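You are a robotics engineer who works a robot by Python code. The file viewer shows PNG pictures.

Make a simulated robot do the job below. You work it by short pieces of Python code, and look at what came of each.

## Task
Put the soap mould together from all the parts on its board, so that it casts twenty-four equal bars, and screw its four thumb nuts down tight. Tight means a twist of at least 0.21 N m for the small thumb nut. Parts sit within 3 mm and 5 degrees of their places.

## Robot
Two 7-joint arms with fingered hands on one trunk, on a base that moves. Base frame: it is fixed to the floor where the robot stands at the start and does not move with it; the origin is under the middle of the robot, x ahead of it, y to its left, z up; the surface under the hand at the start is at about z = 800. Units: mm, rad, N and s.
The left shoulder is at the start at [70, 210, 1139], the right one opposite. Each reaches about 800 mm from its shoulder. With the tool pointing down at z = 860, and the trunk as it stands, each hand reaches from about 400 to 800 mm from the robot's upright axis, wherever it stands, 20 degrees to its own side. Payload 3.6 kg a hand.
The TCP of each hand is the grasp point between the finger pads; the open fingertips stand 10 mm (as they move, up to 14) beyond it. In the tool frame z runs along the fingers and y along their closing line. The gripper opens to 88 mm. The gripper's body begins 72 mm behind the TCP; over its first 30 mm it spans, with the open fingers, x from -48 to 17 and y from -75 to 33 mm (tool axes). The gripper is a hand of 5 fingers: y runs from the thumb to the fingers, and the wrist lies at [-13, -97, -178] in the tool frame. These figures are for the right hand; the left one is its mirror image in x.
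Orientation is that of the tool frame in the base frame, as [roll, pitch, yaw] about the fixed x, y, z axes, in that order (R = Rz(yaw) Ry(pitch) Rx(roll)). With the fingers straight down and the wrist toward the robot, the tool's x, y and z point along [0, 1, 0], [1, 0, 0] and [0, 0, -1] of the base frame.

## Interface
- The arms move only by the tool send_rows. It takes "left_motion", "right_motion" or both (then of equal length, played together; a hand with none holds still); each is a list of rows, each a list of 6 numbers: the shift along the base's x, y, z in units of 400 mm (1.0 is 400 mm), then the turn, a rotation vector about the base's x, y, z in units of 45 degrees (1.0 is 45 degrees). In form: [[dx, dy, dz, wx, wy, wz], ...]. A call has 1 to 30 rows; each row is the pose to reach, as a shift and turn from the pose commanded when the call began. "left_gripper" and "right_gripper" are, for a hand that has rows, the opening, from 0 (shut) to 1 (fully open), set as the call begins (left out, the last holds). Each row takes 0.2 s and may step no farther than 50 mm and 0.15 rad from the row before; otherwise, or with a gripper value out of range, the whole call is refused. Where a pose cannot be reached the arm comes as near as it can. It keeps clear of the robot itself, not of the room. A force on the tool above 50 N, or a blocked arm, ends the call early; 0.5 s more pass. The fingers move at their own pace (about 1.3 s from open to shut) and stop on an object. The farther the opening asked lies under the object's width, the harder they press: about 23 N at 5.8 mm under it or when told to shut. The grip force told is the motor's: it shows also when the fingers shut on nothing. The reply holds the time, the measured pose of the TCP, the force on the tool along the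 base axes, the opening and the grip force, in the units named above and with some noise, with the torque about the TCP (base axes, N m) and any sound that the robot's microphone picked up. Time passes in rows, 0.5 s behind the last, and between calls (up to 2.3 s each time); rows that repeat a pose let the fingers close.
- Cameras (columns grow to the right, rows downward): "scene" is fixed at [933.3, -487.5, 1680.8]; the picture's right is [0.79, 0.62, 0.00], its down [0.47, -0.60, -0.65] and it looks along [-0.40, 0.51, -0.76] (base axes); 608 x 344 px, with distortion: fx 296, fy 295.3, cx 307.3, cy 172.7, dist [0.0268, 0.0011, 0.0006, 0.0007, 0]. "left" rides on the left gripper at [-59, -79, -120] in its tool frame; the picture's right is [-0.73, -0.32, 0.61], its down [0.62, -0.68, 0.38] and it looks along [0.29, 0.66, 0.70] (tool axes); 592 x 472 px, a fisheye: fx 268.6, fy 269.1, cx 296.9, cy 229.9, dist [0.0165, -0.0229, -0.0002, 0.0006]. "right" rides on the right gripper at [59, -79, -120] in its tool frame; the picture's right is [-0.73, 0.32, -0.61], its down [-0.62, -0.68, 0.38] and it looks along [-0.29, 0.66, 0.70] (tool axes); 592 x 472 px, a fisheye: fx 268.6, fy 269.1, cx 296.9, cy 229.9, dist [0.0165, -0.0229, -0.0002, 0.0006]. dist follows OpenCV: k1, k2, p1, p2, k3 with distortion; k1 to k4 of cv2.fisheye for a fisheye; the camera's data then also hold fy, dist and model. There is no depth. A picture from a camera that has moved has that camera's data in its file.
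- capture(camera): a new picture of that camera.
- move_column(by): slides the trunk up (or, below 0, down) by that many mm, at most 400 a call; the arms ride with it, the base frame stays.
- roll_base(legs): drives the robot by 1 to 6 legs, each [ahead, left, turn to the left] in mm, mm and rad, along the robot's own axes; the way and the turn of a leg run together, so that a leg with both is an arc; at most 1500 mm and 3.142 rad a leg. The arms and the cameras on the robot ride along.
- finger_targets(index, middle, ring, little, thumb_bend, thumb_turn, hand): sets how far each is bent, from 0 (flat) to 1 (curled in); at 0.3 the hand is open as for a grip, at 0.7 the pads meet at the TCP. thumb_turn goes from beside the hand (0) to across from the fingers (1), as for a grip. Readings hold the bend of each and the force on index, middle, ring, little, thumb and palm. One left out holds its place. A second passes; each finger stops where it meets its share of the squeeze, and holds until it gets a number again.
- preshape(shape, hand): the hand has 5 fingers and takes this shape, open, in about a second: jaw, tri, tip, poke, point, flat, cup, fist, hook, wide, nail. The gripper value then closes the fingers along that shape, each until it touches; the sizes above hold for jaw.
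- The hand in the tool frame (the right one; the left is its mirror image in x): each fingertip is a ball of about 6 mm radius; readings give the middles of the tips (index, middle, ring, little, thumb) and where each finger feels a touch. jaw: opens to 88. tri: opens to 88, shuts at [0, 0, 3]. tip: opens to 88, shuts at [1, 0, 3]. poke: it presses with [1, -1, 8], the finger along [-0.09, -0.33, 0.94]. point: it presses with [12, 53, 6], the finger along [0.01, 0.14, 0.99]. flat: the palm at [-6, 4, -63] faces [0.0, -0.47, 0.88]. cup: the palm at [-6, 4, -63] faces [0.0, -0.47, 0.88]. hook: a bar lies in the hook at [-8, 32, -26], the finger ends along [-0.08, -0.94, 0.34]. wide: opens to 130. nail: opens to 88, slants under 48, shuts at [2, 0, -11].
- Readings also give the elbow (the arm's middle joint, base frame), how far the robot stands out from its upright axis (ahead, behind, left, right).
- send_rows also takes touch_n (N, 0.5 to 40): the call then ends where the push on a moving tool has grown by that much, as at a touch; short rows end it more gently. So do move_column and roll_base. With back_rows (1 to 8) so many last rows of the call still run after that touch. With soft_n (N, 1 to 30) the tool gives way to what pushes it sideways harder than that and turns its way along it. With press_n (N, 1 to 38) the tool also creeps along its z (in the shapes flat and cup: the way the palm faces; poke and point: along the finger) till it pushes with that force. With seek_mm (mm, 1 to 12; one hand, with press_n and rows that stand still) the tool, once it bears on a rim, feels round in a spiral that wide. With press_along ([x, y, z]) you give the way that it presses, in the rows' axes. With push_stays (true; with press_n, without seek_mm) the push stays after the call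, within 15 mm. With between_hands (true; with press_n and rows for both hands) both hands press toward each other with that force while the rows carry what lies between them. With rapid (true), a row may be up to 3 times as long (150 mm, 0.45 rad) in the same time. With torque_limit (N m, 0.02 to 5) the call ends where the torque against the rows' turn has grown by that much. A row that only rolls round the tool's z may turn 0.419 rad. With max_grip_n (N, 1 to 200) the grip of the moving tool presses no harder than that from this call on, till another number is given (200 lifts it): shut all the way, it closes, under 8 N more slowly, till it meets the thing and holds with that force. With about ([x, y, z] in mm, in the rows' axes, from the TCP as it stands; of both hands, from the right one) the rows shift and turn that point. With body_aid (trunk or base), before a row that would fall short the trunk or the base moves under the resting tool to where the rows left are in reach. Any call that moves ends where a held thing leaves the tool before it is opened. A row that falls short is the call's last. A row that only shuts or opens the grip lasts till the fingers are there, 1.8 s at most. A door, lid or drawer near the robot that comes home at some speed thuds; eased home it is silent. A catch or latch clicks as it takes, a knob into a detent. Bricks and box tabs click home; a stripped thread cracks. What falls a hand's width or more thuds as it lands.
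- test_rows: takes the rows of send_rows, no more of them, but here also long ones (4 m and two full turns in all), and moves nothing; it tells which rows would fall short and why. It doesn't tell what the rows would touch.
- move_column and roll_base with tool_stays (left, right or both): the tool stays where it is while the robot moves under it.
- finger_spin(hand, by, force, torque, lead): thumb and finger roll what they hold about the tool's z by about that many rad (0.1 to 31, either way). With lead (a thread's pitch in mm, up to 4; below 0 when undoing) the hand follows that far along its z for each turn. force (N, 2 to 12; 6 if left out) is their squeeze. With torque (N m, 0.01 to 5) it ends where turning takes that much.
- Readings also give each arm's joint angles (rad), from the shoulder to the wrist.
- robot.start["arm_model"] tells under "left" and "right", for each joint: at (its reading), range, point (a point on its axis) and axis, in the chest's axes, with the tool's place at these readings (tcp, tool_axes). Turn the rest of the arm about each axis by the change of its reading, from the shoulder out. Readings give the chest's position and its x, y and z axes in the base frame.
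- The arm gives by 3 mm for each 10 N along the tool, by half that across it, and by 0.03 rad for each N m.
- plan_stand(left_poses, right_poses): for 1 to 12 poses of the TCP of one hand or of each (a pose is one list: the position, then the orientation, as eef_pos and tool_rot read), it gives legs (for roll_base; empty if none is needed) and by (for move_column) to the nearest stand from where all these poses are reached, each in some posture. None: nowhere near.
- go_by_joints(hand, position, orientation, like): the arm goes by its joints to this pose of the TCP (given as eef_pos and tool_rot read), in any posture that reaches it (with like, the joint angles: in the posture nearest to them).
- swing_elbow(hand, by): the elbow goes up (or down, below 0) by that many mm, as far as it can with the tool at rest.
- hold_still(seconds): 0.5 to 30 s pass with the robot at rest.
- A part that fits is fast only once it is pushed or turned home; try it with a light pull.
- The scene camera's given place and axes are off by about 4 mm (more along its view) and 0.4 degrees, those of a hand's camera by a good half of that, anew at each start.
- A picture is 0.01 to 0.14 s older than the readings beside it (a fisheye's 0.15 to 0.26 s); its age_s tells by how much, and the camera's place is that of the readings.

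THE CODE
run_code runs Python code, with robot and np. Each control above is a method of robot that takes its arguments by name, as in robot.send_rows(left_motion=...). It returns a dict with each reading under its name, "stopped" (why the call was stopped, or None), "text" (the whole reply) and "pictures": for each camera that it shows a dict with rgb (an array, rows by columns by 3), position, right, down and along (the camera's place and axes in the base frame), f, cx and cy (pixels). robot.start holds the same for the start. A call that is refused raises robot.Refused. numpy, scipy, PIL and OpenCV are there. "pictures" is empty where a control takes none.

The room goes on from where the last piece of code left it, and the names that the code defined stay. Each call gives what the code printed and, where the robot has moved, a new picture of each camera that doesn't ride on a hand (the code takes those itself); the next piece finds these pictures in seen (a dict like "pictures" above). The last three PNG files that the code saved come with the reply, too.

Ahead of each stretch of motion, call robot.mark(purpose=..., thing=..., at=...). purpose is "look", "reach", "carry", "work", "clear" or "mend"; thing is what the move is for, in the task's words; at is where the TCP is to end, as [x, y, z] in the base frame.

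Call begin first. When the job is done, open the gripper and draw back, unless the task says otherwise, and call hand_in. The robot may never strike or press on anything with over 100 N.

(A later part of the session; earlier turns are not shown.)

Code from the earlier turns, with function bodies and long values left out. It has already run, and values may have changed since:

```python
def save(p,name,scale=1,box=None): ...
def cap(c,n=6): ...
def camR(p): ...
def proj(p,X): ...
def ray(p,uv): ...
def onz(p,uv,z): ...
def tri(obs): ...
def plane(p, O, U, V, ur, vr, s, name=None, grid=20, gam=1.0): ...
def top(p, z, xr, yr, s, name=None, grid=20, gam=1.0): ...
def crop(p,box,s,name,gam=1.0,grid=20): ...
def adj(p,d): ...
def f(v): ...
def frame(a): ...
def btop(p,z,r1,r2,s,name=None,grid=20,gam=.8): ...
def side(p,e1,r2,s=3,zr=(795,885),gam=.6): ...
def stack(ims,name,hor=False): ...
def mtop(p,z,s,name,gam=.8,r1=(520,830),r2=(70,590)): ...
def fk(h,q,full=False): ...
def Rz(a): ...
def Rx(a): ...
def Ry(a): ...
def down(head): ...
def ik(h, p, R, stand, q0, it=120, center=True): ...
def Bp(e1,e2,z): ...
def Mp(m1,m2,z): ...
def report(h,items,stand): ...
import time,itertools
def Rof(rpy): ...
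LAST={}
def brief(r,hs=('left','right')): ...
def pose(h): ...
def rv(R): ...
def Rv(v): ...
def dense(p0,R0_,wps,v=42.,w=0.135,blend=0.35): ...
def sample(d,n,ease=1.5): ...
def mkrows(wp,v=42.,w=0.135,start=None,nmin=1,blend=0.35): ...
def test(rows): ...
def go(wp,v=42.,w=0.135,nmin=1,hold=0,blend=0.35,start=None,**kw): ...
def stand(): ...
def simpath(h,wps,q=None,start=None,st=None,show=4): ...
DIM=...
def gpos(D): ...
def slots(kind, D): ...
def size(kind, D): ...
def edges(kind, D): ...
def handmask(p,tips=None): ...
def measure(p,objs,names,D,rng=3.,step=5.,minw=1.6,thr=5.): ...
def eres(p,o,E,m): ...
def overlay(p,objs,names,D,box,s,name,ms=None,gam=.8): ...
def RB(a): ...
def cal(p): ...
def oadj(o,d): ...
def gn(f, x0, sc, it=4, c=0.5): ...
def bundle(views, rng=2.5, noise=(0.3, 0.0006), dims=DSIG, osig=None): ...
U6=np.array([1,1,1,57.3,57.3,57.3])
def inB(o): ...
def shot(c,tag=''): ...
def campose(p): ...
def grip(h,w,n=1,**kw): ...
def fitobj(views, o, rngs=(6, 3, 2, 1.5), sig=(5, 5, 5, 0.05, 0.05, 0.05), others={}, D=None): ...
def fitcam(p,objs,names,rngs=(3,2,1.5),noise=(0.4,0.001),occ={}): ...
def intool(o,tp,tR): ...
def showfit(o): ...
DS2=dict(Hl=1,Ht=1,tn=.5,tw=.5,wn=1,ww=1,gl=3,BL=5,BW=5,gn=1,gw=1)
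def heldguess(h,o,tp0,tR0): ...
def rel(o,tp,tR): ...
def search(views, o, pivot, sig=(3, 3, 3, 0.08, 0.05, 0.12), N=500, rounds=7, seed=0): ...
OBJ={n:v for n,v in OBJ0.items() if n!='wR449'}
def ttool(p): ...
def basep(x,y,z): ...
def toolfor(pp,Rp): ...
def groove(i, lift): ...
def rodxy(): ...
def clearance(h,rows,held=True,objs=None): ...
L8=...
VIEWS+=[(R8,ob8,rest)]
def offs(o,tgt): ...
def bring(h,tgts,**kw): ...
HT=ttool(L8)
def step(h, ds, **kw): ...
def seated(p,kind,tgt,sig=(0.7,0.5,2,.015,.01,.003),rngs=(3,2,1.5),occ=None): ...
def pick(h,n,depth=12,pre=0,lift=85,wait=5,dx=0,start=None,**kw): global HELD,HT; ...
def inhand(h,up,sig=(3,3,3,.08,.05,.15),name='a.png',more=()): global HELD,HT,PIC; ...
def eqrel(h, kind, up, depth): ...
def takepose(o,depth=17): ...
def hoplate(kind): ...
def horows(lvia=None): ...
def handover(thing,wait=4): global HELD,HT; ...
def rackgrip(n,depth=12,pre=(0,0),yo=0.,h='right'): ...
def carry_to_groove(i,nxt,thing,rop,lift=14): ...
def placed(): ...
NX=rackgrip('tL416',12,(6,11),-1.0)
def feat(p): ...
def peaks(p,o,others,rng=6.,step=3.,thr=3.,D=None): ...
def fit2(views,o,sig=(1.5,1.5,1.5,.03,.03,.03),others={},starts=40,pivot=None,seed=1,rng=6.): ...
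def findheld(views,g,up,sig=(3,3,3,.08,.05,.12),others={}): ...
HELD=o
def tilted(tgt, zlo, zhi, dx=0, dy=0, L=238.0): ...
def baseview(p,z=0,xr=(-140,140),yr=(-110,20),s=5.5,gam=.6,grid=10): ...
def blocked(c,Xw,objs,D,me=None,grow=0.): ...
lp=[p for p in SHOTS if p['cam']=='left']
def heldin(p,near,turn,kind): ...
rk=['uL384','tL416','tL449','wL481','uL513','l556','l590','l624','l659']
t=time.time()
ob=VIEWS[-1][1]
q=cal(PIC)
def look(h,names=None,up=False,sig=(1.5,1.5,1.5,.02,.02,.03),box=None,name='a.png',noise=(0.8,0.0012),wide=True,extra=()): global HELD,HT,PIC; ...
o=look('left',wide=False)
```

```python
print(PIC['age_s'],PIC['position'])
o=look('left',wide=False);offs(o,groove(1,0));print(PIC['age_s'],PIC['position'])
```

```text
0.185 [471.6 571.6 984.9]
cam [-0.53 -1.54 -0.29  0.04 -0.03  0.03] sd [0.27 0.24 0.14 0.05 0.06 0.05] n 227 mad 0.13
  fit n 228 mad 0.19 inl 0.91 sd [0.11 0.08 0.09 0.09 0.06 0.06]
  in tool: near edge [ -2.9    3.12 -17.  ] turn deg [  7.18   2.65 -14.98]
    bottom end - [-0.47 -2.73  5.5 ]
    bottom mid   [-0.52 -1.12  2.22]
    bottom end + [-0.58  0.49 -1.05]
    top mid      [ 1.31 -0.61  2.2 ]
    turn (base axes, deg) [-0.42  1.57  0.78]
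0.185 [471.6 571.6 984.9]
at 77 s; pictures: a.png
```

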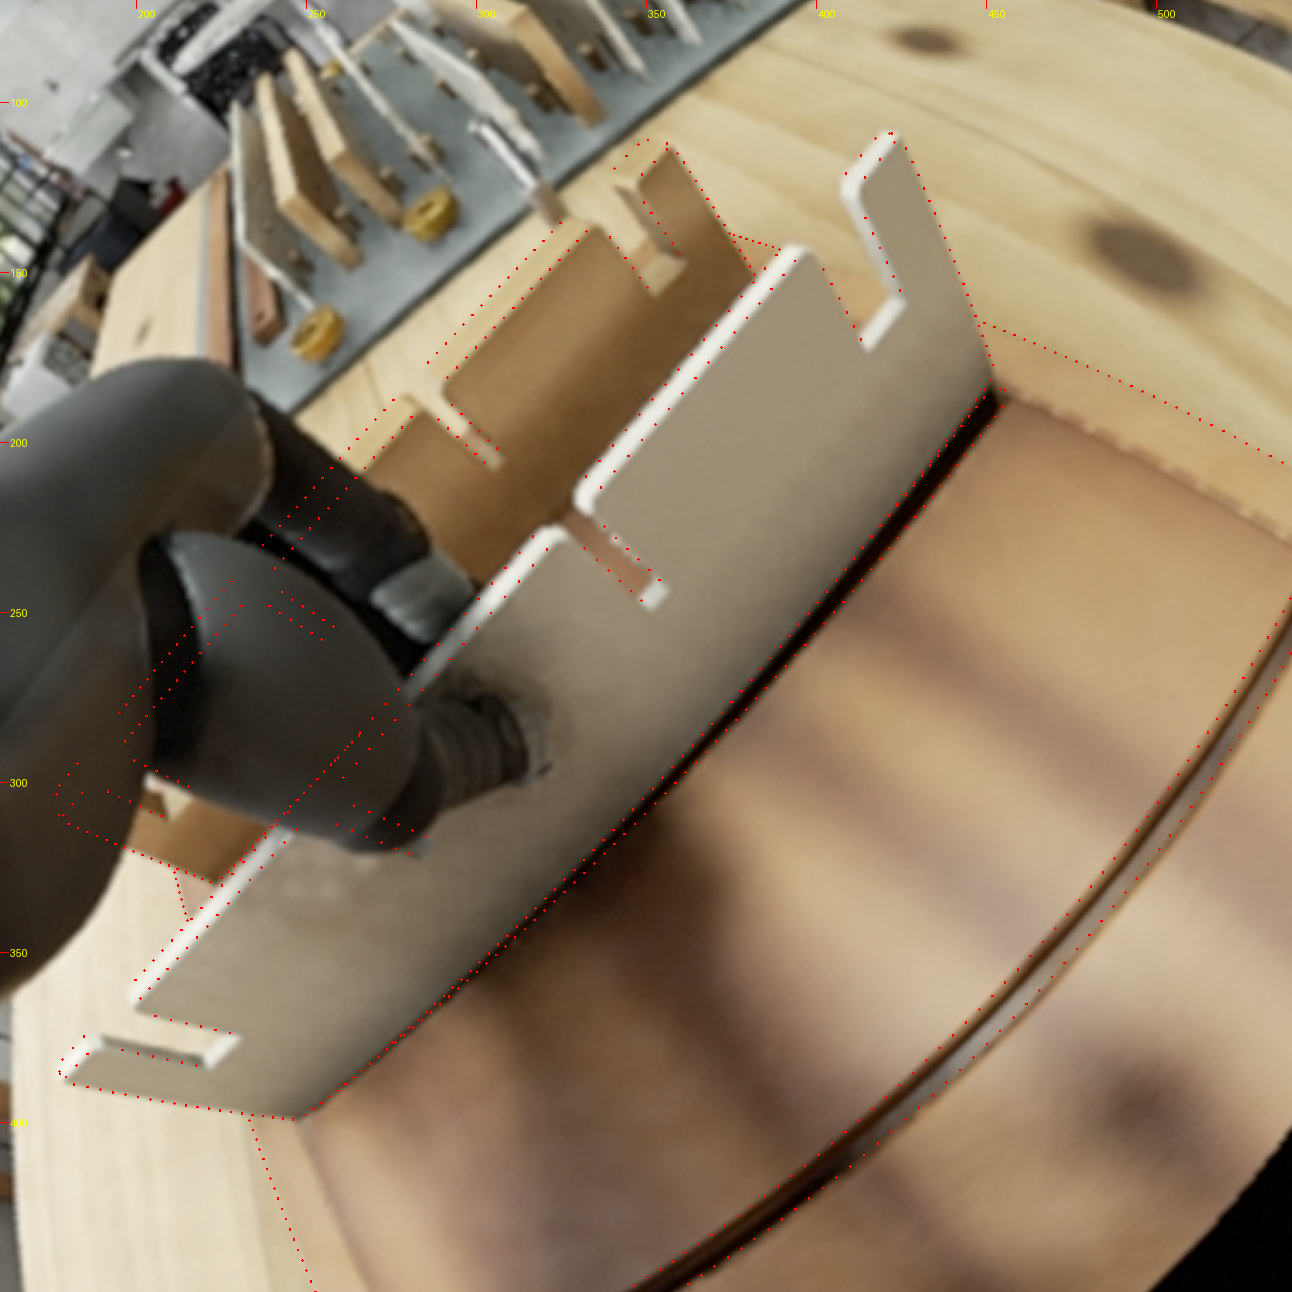

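```python
r=robot.hold_still(seconds=0.5);brief(r,['left'])
o=look('left',wide=False);offs(o,groove(1,0));print(LAST['left_fingertips'])
```

```text
t 77.2 stopped: None
  left [536.7 481.7 875.7] [2.998 0.053 0.138] F [0.1, 0.1, -0.6] T [0.0, 0.01, -0.01] w 0.0 grip 23.0 [14.2, 6.6, 2.4, 0.0, 23.4, 0.0]
cam [-0.26 -1.25  0.25  0.03 -0.02  0.04] sd [0.27 0.24 0.13 0.05 0.06 0.05] n 220 mad 0.14
  fit n 221 mad 0.18 inl 0.91 sd [0.11 0.08 0.09 0.09 0.06 0.06]
  in tool: near edge [ -2.92   3.14 -16.98] turn deg [  7.2    2.66 -15.01]
    bottom end - [-0.37 -2.94  4.76]
    bottom mid   [-0.43 -1.27  1.54]
    bottom end + [-0.48  0.41 -1.68]
    top mid      [ 1.38 -0.8   1.51]
    turn (base axes, deg) [-0.39  1.55  0.81]
[[-3.6, 5.1, 3.3], [8.5, 2.1, 2.8], [22.8, -0.4, 0.7], [36.2, -0.7, -9.1], [0.1, -6.6, 1.8]]
at 77 s; pictures: scene, a.png
```

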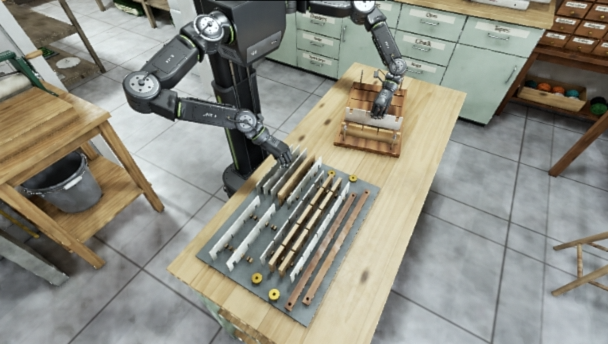

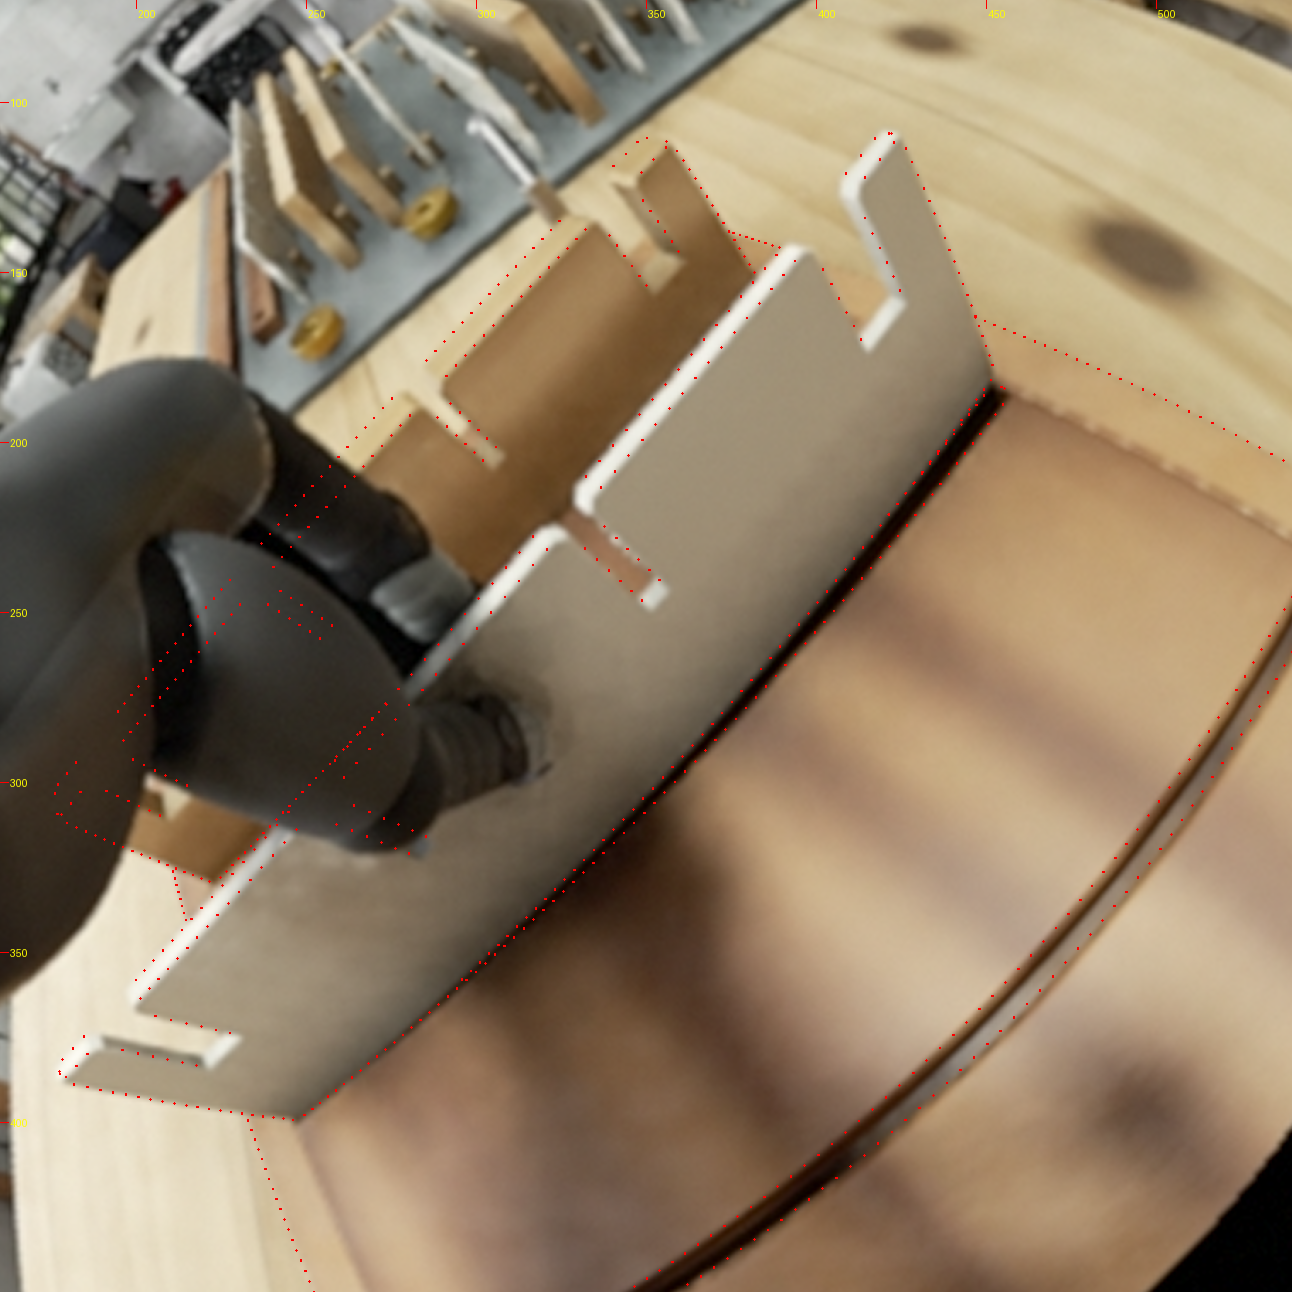

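```python
r=bring('left',[tilted(groove(1,0),-2.5,4,-0.3),tilted(groove(1,0),-9,-2,0.3)],v=1.2,w=0.005,touch_n=4,blend=0.3,hold=1)
o=look('left',wide=False);offs(o,groove(1,0));print(LAST['left_fingertips'])
```

```text
t 79.6 stopped: None
  left [537.1 482.4 866.9] [2.999 0.057 0.12 ] F [-0.6, -0.1, 0.4] T [-0.02, -0.02, -0.01] w 0.0 grip 22.5 [14.5, 6.5, 2.4, 0.0, 23.2, 0.0]
  | left joints allow a turn about the tool's z of: [0.524, -0.698]
cam [-0.29  0.51 -0.26 -0.03 -0.04  0.04] sd [0.27 0.24 0.13 0.05 0.06 0.05] n 218 mad 0.17
  fit n 159 mad 0.13 inl 0.91 sd [0.11 0.09 0.12 0.24 0.06 0.06]
  in tool: near edge [ -3.25   2.98 -17.2 ] turn deg [  6.36   2.69 -15.37]
    bottom end - [-0.06 -0.78 -1.86]
    bottom mid   [-0.12 -0.34 -5.53]
    bottom end + [-0.18  0.1  -9.2 ]
    top mid      [ 1.94  0.95 -5.58]
    turn (base axes, deg) [-1.1   1.76  0.23]
[[-3.6, 5.1, 3.3], [8.5, 2.1, 2.8], [22.8, -0.4, 0.7], [36.2, -0.7, -9.1], [0.1, -6.6, 1.8]]
at 80 s; pictures: scene, a.png
```

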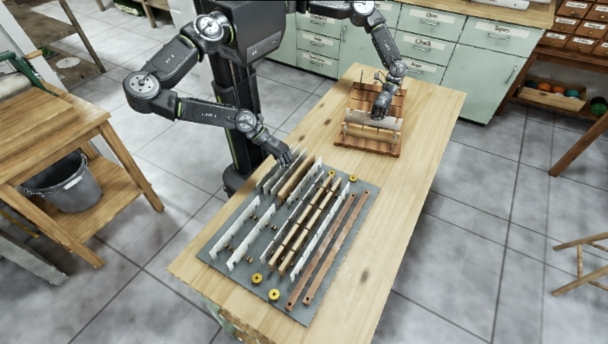

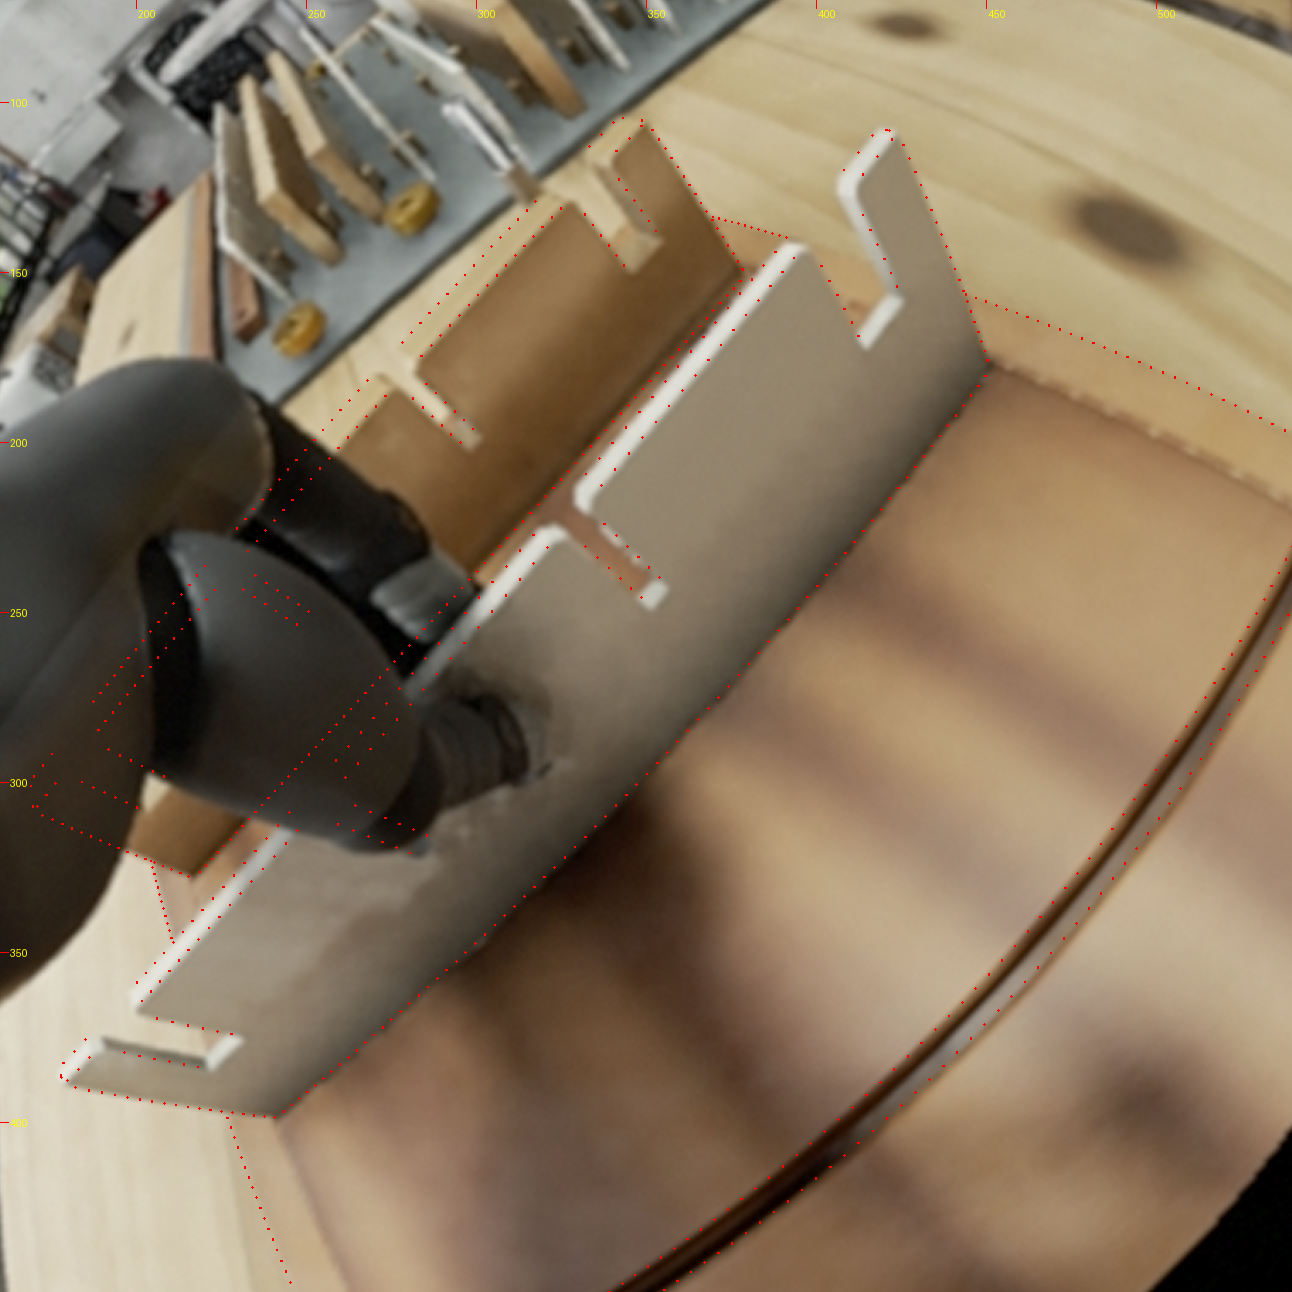

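```python
r=bring('left',[groove(1,-13)],v=2,w=0.008,touch_n=5,hold=1)
o=look('left',wide=False);offs(o,groove(1,-11.5))
```

```text
t 81.9 stopped: stopped in row 8 (left hand): the force on the tool changed by as much as was asked; the commanded pose now lies on the row's line, as far along as the tool got
  left [536.8 482.6 863.3] [3.032 0.04  0.114] F [-0.5, -1.1, 1.5] T [-0.03, 0.01, 0.04] w 0.0 grip 23.3 [14.7, 6.0, 2.4, 0.0, 22.5, 0.0]
  | left joints allow a turn about the tool's z of: [0.524, -0.698]
  | stopped in row 8 (left hand): the force on the tool changed by as much as was asked; the commanded pose now lies on the row's line, as far along as the tool got
cam [ 0.1   1.73 -0.54 -0.09 -0.03 -0.02] sd [0.25 0.23 0.12 0.05 0.06 0.04] n 267 mad 0.20
  fit n 153 mad 0.11 inl 0.93 sd [0.1  0.09 0.13 0.27 0.07 0.06]
  in tool: near edge [ -3.74   2.56 -17.39] turn deg [  5.4    3.16 -15.5 ]
    bottom end - [ 0.38 -0.37  0.33]
    bottom mid   [ 0.38 -0.31  0.45]
    bottom end + [ 0.38 -0.25  0.57]
    top mid      [0.31 0.31 0.45]
    turn (base axes, deg) [-0.53 -0.06  0.03]
at 82 s; pictures: scene, a.png
```

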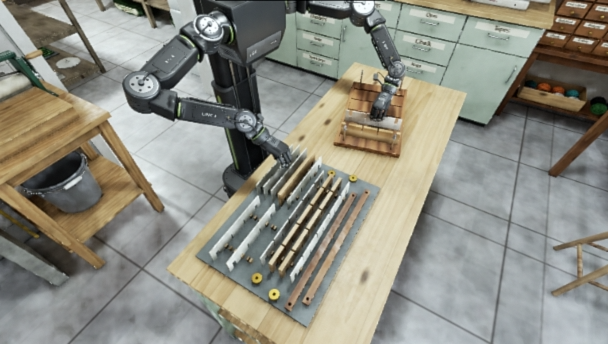

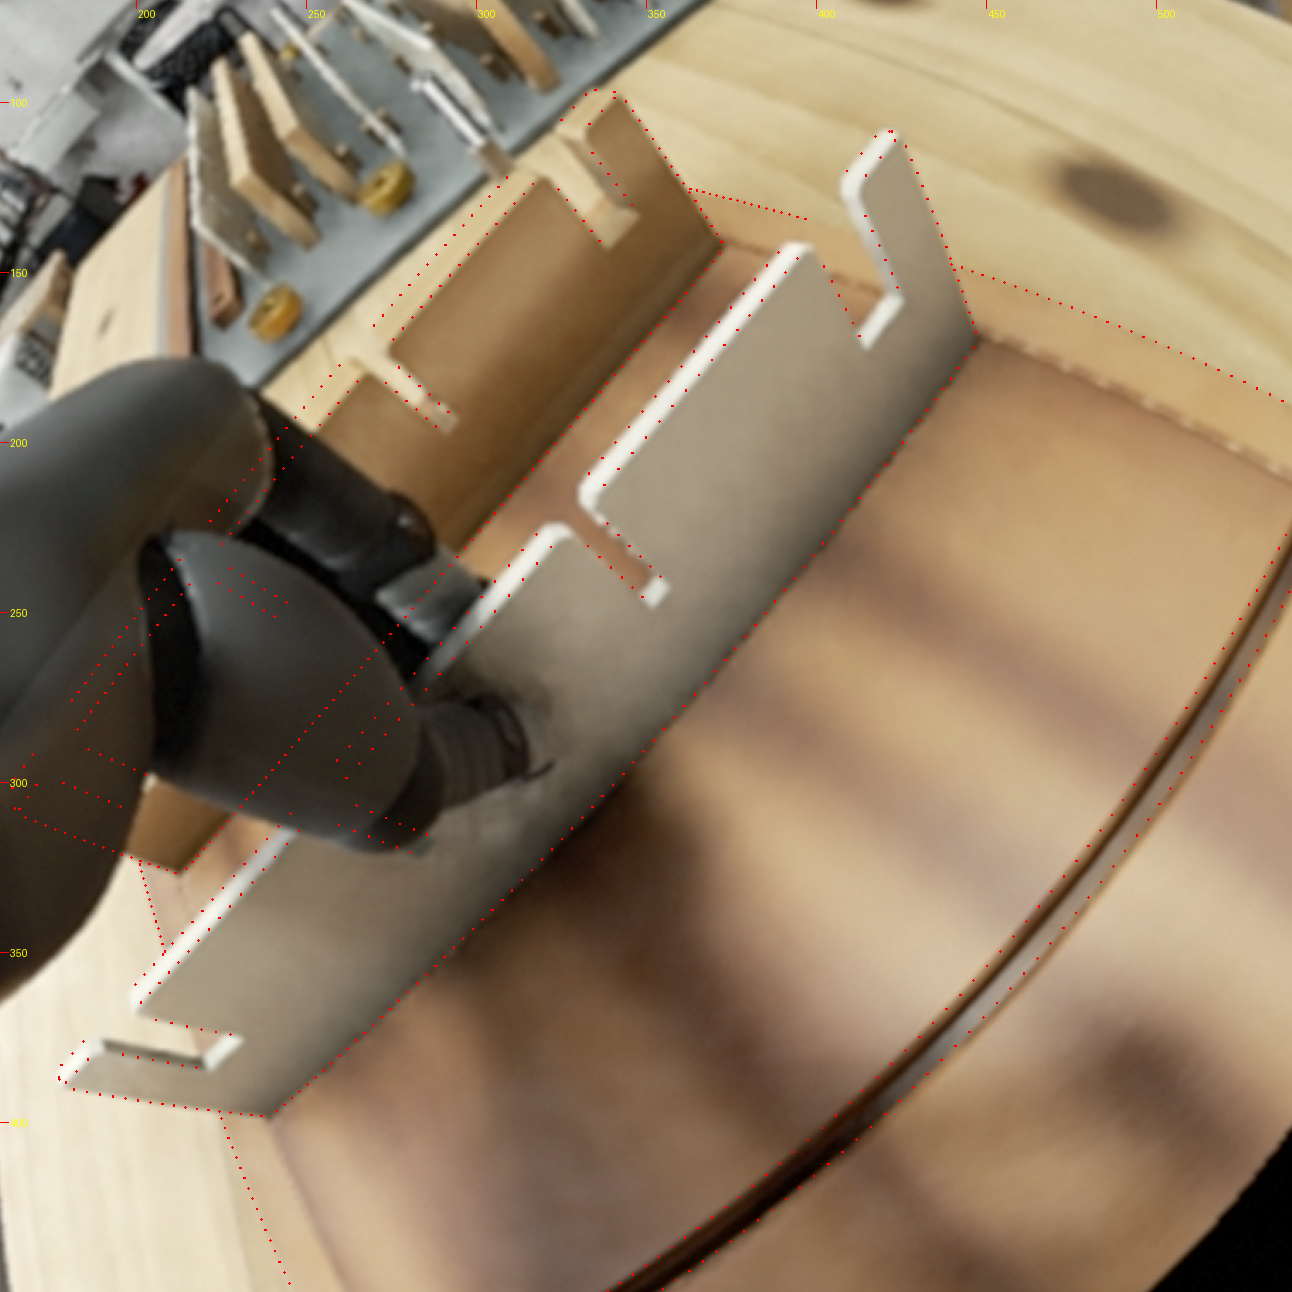

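```python
def release(h,name,tgt,thing,op=34,up=62):
    p,R=pose(h);robot.mark(purpose='clear',thing=thing,at=list(p+[0,0,up]))
    rows={h+'_motion':[[0]*6]*3+[[0,0,d*up/400,0,0,0] for d in (.1,.32,.62,.88,1)]}
    r=robot.send_rows(**rows,**{h+'_gripper':op/88});brief(r,[h])
    OBJ[name]=dict(kind=HELD['kind'],p=tgt[0],R=tgt[1],sig=np.array([1,.7,1.5,.03,.003,.003]))
def checkplaced(h,name,tgt,pic='a.png'):
    p=shot(h);others=[n for n in placed() if n!=name];fitcam(p,OBJ,others,noise=(1.0,.0015))
    H=size(OBJ[name]['kind'],DIM)[2]
    o=fit2([cal(p)],OBJ[name],(0.7,.5,1.5,.02,.005,.003),{n:OBJ[n] for n in others},pivot=(0,0,H if tgt[1][2,2]<0 else 0));showfit(o);offs(o,tgt)
    OBJ[name].update(p=o['p'],R=o['R'])
    if pic: overlay(cal(p),OBJ,placed(),DIM,(160,70,560,460) if h=='left' else (32,70,432,460),3.2,pic)
    return p
release('left','T1',groove(1,-11.2),'tall cross divider')
checkplaced('left','T1',groove(1,-11.2),'b.png')
def hoverfix(h,n):
    p=shot(h);names=[k for k in OBJ if OBJ[k].get('rack')];fitcam(p,OBJ,names,noise=(1,.0015));return p
p=hoverfix('right','tL416')
def pick(h,n,tgt,thing,start,wait=4,lift=85,**kw):
    global HELD,HT
    robot.mark(purpose='reach',thing=thing,at=list(tgt[0]))
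    r=go({h:[(tgt[0]+[0,0,20],tgt[1]),tgt]},v=12,touch_n=4,start={h:start})
    if r['stopped']: return False
    r=grip(h,0,n=wait,**kw)
    HELD=OBJ.pop(n);HT=tgt
    if r[h+'_finger forces'][4]<5: print('weak');return False
    p,R=pose(h);robot.mark(purpose='carry',thing=thing,at=list(p+[0,0,lift]))
    r=go({h:[(p+[0,0,lift],None)]},v=25);print(r[h+'_fingertips'])
    return True
if pick('right','tL416',NX,'tall cross divider',ttool(p)): o=inhand('right',True)
```

```text
t 85.2 stopped: None
  left [536.2 483.7 925.2] [3.034 0.038 0.114] F [0.3, -0.3, 0.3] T [0.0, 0.0, -0.01] w 33.1 grip 0.1 [0.0, 0.0, 0.0, 0.0, 0.0, 0.0]
  | left joints allow a turn about the tool's z of: [0.524, -0.698]
cam [ 0.44  1.02  0.74 -0.03 -0.02  0.07] sd [0.36 0.34 0.18 0.07 0.07 0.05] n 235 mad 0.16
  fit n 189 mad 0.12 inl 0.89 sd [0.09 0.25 0.23 0.3  0.1  0.06]
    bottom end - [ 0.3  -0.83 -0.46]
    bottom mid   [ 0.3  -0.45 -0.17]
    bottom end + [ 0.3  -0.06  0.12]
    top mid      [ 0.14 -0.1  -0.17]
    turn (base axes, deg) [-0.3  -0.14  0.18]
cam [-1.24  0.1  -1.51  0.07  0.    0.09] sd [0.18 0.15 0.09 0.03 0.04 0.02] n 1063 mad 0.14
t 87.0 stopped: None
  right [415.6  33.6 864.8] [3.038 0.009 1.902] F [-1.2, 0.0, 0.4] T [-0.04, -0.05, -0.02] w 17.3 grip 0.1 [0.1, 0.8, 0.0, 0.1, 0.1, 0.0]
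  | right joints allow a turn about the tool's z of: [0.873, -0.175]
t 88.7 stopped: None
  right [415.7  34.8 864.2] [3.04  0.009 1.905] F [0.2, -0.7, -0.2] T [-0.02, 0.0, 0.04] w 0.0 grip 23.0 [13.0, 6.0, 3.3, 0.0, 22.1, 0.0]
  | right joints allow a turn about the tool's z of: [0.873, -0.175]
  tips [[5.1, 5.1, 2.7], [-11.8, 2.0, 3.0], [-24.1, 0.5, -0.4], [-35.9, 1.2, -9.6], [2.0, -5.8, 2.3]]
t 90.2 stopped: None
  right [415.9  32.5 948.8] [3.039 0.011 1.903] F [0.0, 0.4, 0.1] T [0.06, -0.01, 0.01] w 0.0 grip 22.8 [13.5, 6.7, 1.8, 0.1, 22.0, 0.0]
  | right joints allow a turn about the tool's z of: [0.698, -2.793]
[[5.3, 6.4, 3.0], [-6.9, 2.0, 2.9], [-23.3, -2.1, -0.6], [-35.9, 1.2, -9.6], [2.5, -5.9, 2.1]]
  fit n 271 mad 0.11 inl 0.89 sd [0.13 0.09 0.1  0.09 0.07 0.06]
  scores [np.float64(0.79), np.float64(0.2)]
  in tool: near edge [  0.78   2.61 -12.11] turn deg [ 6.85 -0.38 18.16]
at 90 s; pictures: scene, b.png, a.png
```

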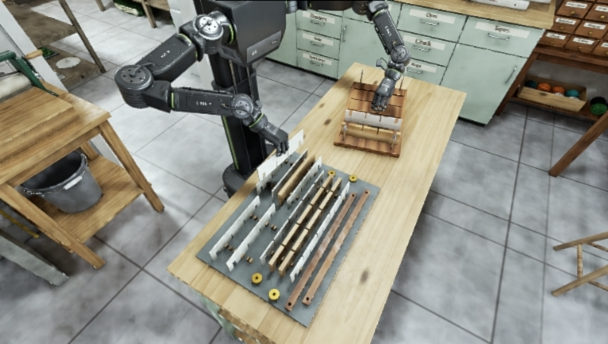

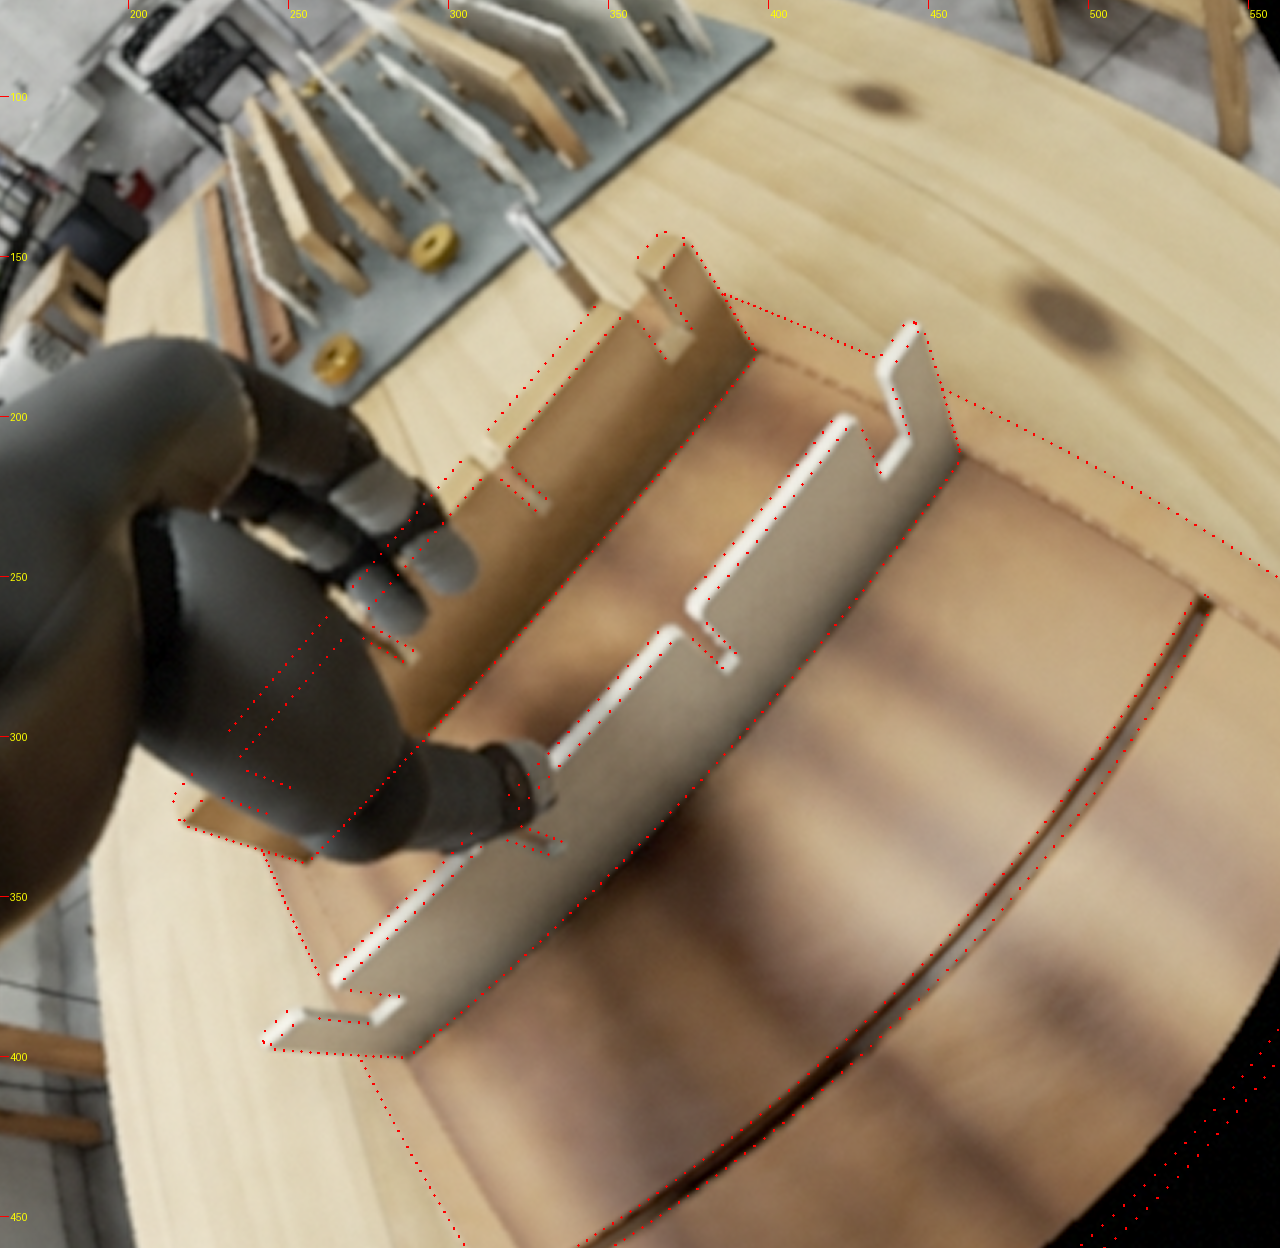

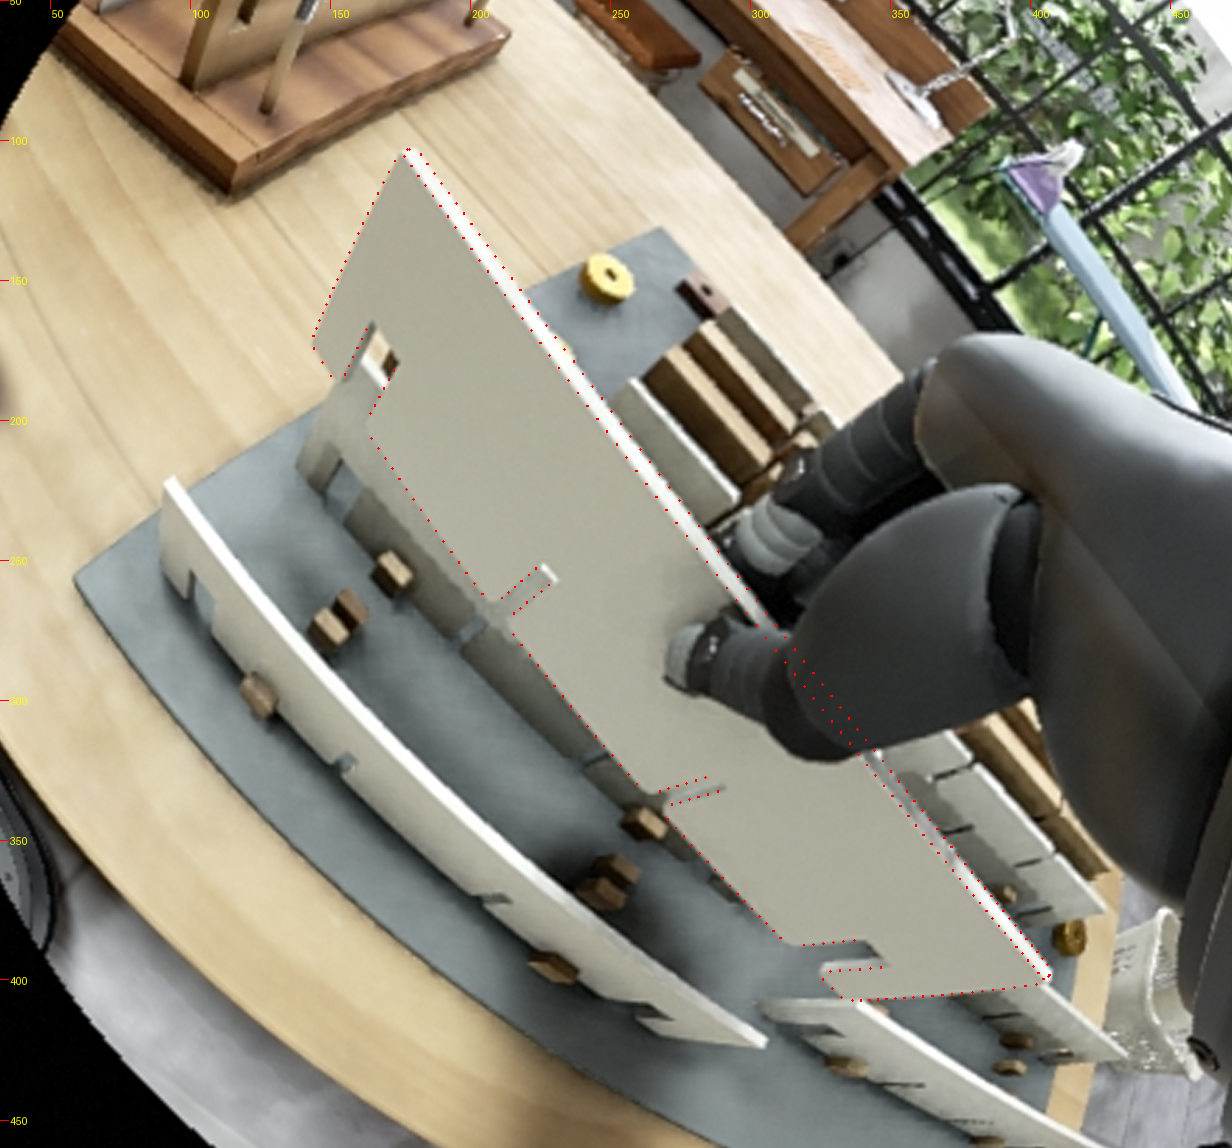

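```python
def toho(thing,lop=36):
    rows,pr=horows();t=robot.test_rows(**rows)['text'];print(t.split('\n')[0]);c=clearance('right',rows)
    if min(c)>12 and 'every row is in reach' in t:
        robot.mark(purpose='carry',thing=thing,at=list(pr))
        for k in rows: rows[k].append(rows[k][-1])
        r=robot.send_rows(**rows,left_gripper=lop/88);brief(r);print(r['right_fingertips'])
        o=inhand('right',True,sig=(2,2,2,.06,.06,.08));return True
toho('tall cross divider');print(takepose(HELD))
```

```text
every row is in reach
clearance [28, 43, 45, 48, 53, 57, 60, 60, 59, 61, 76, 91, 77, 59, 55, 61, 65, 64]
t 95.2 stopped: None
  left [ 479.9  441.5 1086.1] [-3.078  1.549  1.778] F [0.0, -0.3, 0.0] T [0.01, -0.01, 0.01] w 35.9 grip 0.0 [0.1, 0.0, 0.1, 0.0, 0.0, 0.1]
  right [ 489.9  337.3 1084. ] [ 1.659 -1.5    2.934] F [-0.1, 1.0, -0.8] T [0.0, 0.0, -0.02] w 0.0 grip 23.0 [14.8, 6.2, 2.9, 0.1, 23.8, 0.1]
  | left joints allow a turn about the tool's z of: [1.92, -2.443]
  | right joints allow a turn about the tool's z of: [2.967, -2.269]
[[5.3, 6.4, 3.0], [-9.1, 2.4, 3.3], [-23.0, -0.9, -0.1], [-35.9, 1.2, -9.6], [0.6, -5.5, 2.0]]
  fit n 270 mad 0.22 inl 0.89 sd [0.12 0.09 0.1  0.09 0.08 0.06]
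  scores [np.float64(0.75), np.float64(0.75)]
  in tool: near edge [ -0.19   2.16 -12.26] turn deg [ 6.57 -1.68 16.89]
(array([ 488.64,  375.88, 1081.55]), array([[ 0.02,  0.99,  0.14],
       [-0.01,  0.14, -0.99],
       [-1.  ,  0.02,  0.01]]))
at 95 s; pictures: scene, a.png
```

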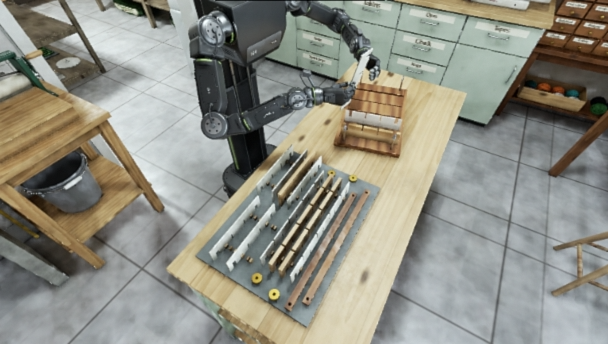

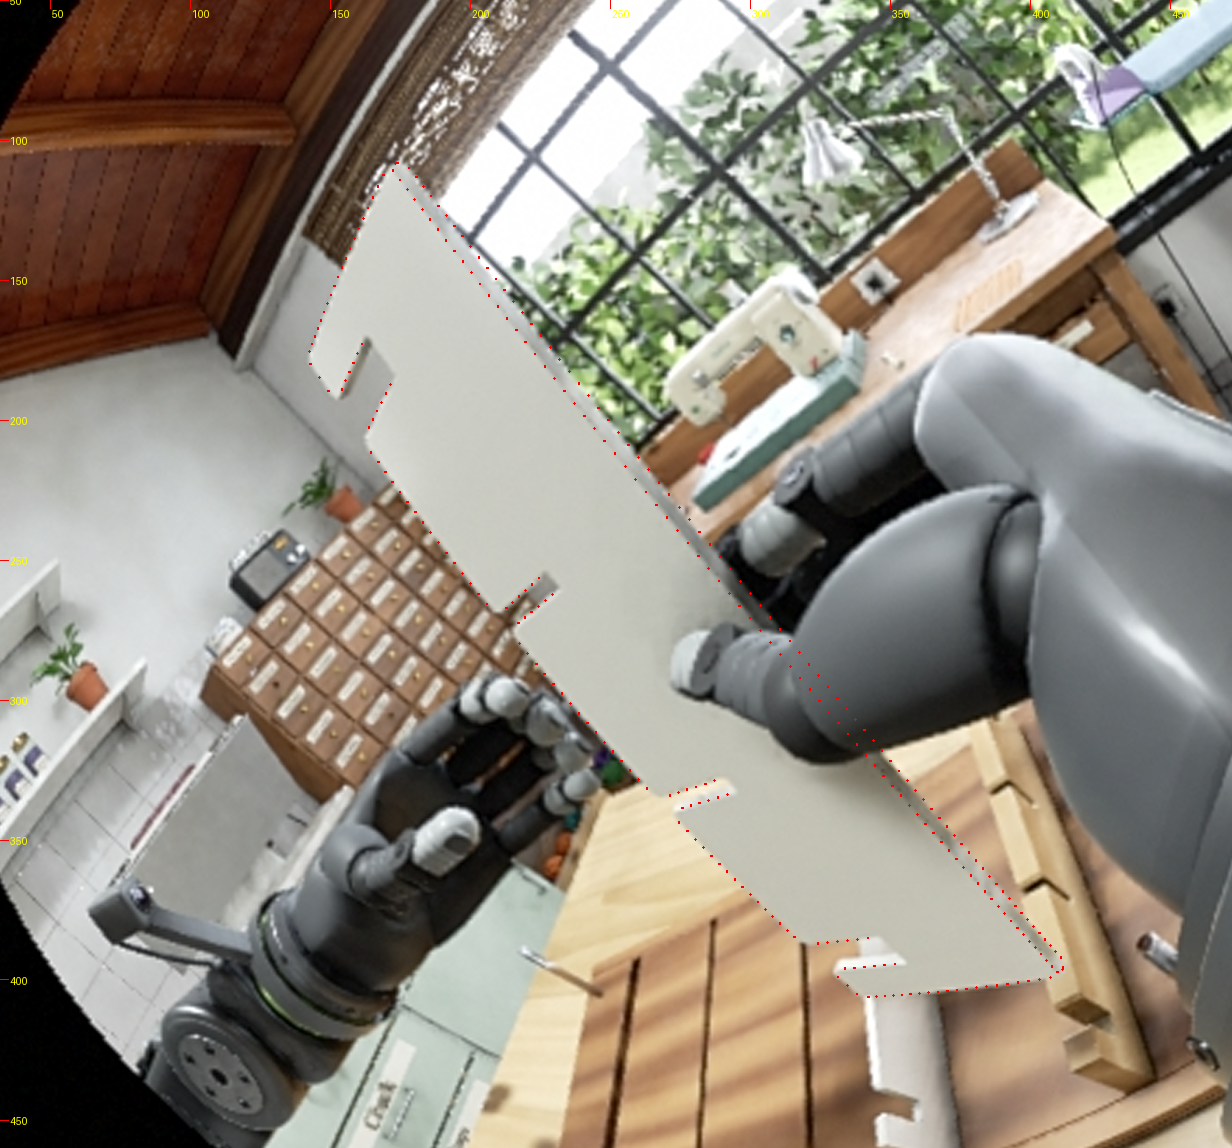

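```python
def handover(thing,wait=4,**kw):
    global HELD,HT
    p,R=takepose(HELD);zd=HELD['R'][:,2]
    robot.mark(purpose='reach',thing=thing,at=list(p))
    r=go({'left':[(p-zd*30,R),(p,R)]},v=22)
    r=grip('left',0,n=wait,**kw)
    f=r['left_finger forces']
    if f[4]<8: print('weak grip');return False
    HT=(p,R);q,Q=pose('right')
    robot.mark(purpose='clear',thing=thing,at=list(q+zd*60))
    rows={'right_motion':[[0]*6]*2+[list(np.r_[zd*d/400,0,0,0]) for d in (8,25,45,60)]}
    r=robot.send_rows(**rows,right_gripper=24/88 if HELD['kind'][1]=='n' else 32/88);brief(r);print(r['left_fingertips'])
    return True
if handover('tall cross divider',max_grip_n=13): o=inhand('left',False,sig=(2,2,2,.08,.05,.1))
```

```text
t 96.7 stopped: None
  left [ 490.6  375.7 1080.5] [ 0.899  1.549 -0.54 ] F [-0.1, 0.5, 0.3] T [-0.02, 0.0, -0.01] w 35.9 grip 0.0 [0.1, 0.0, 0.0, 0.0, 0.0, 0.0]
  | left joints allow a turn about the tool's z of: [1.92, -2.618]
t 99.5 stopped: None
  left [ 490.4  375.6 1080.5] [ 0.975  1.546 -0.467] F [-1.2, -0.1, 0.4] T [-0.02, -0.05, -0.02] w 0.0 grip 12.6 [5.7, 4.2, 2.5, 0.0, 13.3, 0.0]
  | left joints allow a turn about the tool's z of: [1.92, -2.618]
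  tips [[-5.0, 5.9, 2.6], [8.6, 3.0, 4.3], [23.8, 0.0, 1.3], [36.7, 0.5, -10.8], [-0.7, -6.9, 3.0]]
t 102.4 stopped: None
  left [ 490.   374.6 1079.9] [ 0.932  1.548 -0.507] F [0.3, -0.3, -0.2] T [0.02, 0.02, -0.04] w 0.0 grip 12.9 [8.1, 3.4, 1.7, 0.1, 13.0, 0.0]
  right [ 487.7  276.6 1085.3] [ 1.659 -1.5    2.934] F [0.2, 0.3, 0.6] T [-0.02, 0.03, 0.01] w 24.4 grip 0.0 [0.0, 0.0, 0.1, 0.1, 0.1, 0.0]
  | right joints allow a turn about the tool's z of: [2.793, -1.92]
[[-5.9, 6.2, 2.7], [9.7, 1.6, 4.6], [23.3, -2.1, 0.4], [36.7, 0.5, -10.8], [-1.0, -6.9, 1.9]]
  fit n 237 mad 0.23 inl 0.85 sd [0.09 0.08 0.09 0.09 0.06 0.05]
  scores [np.float64(0.66), np.float64(0.64)]
  in tool: near edge [ -3.15   2.51 -17.41] turn deg [  6.13   1.7  -16.87]
at 102 s; pictures: scene, a.png
```

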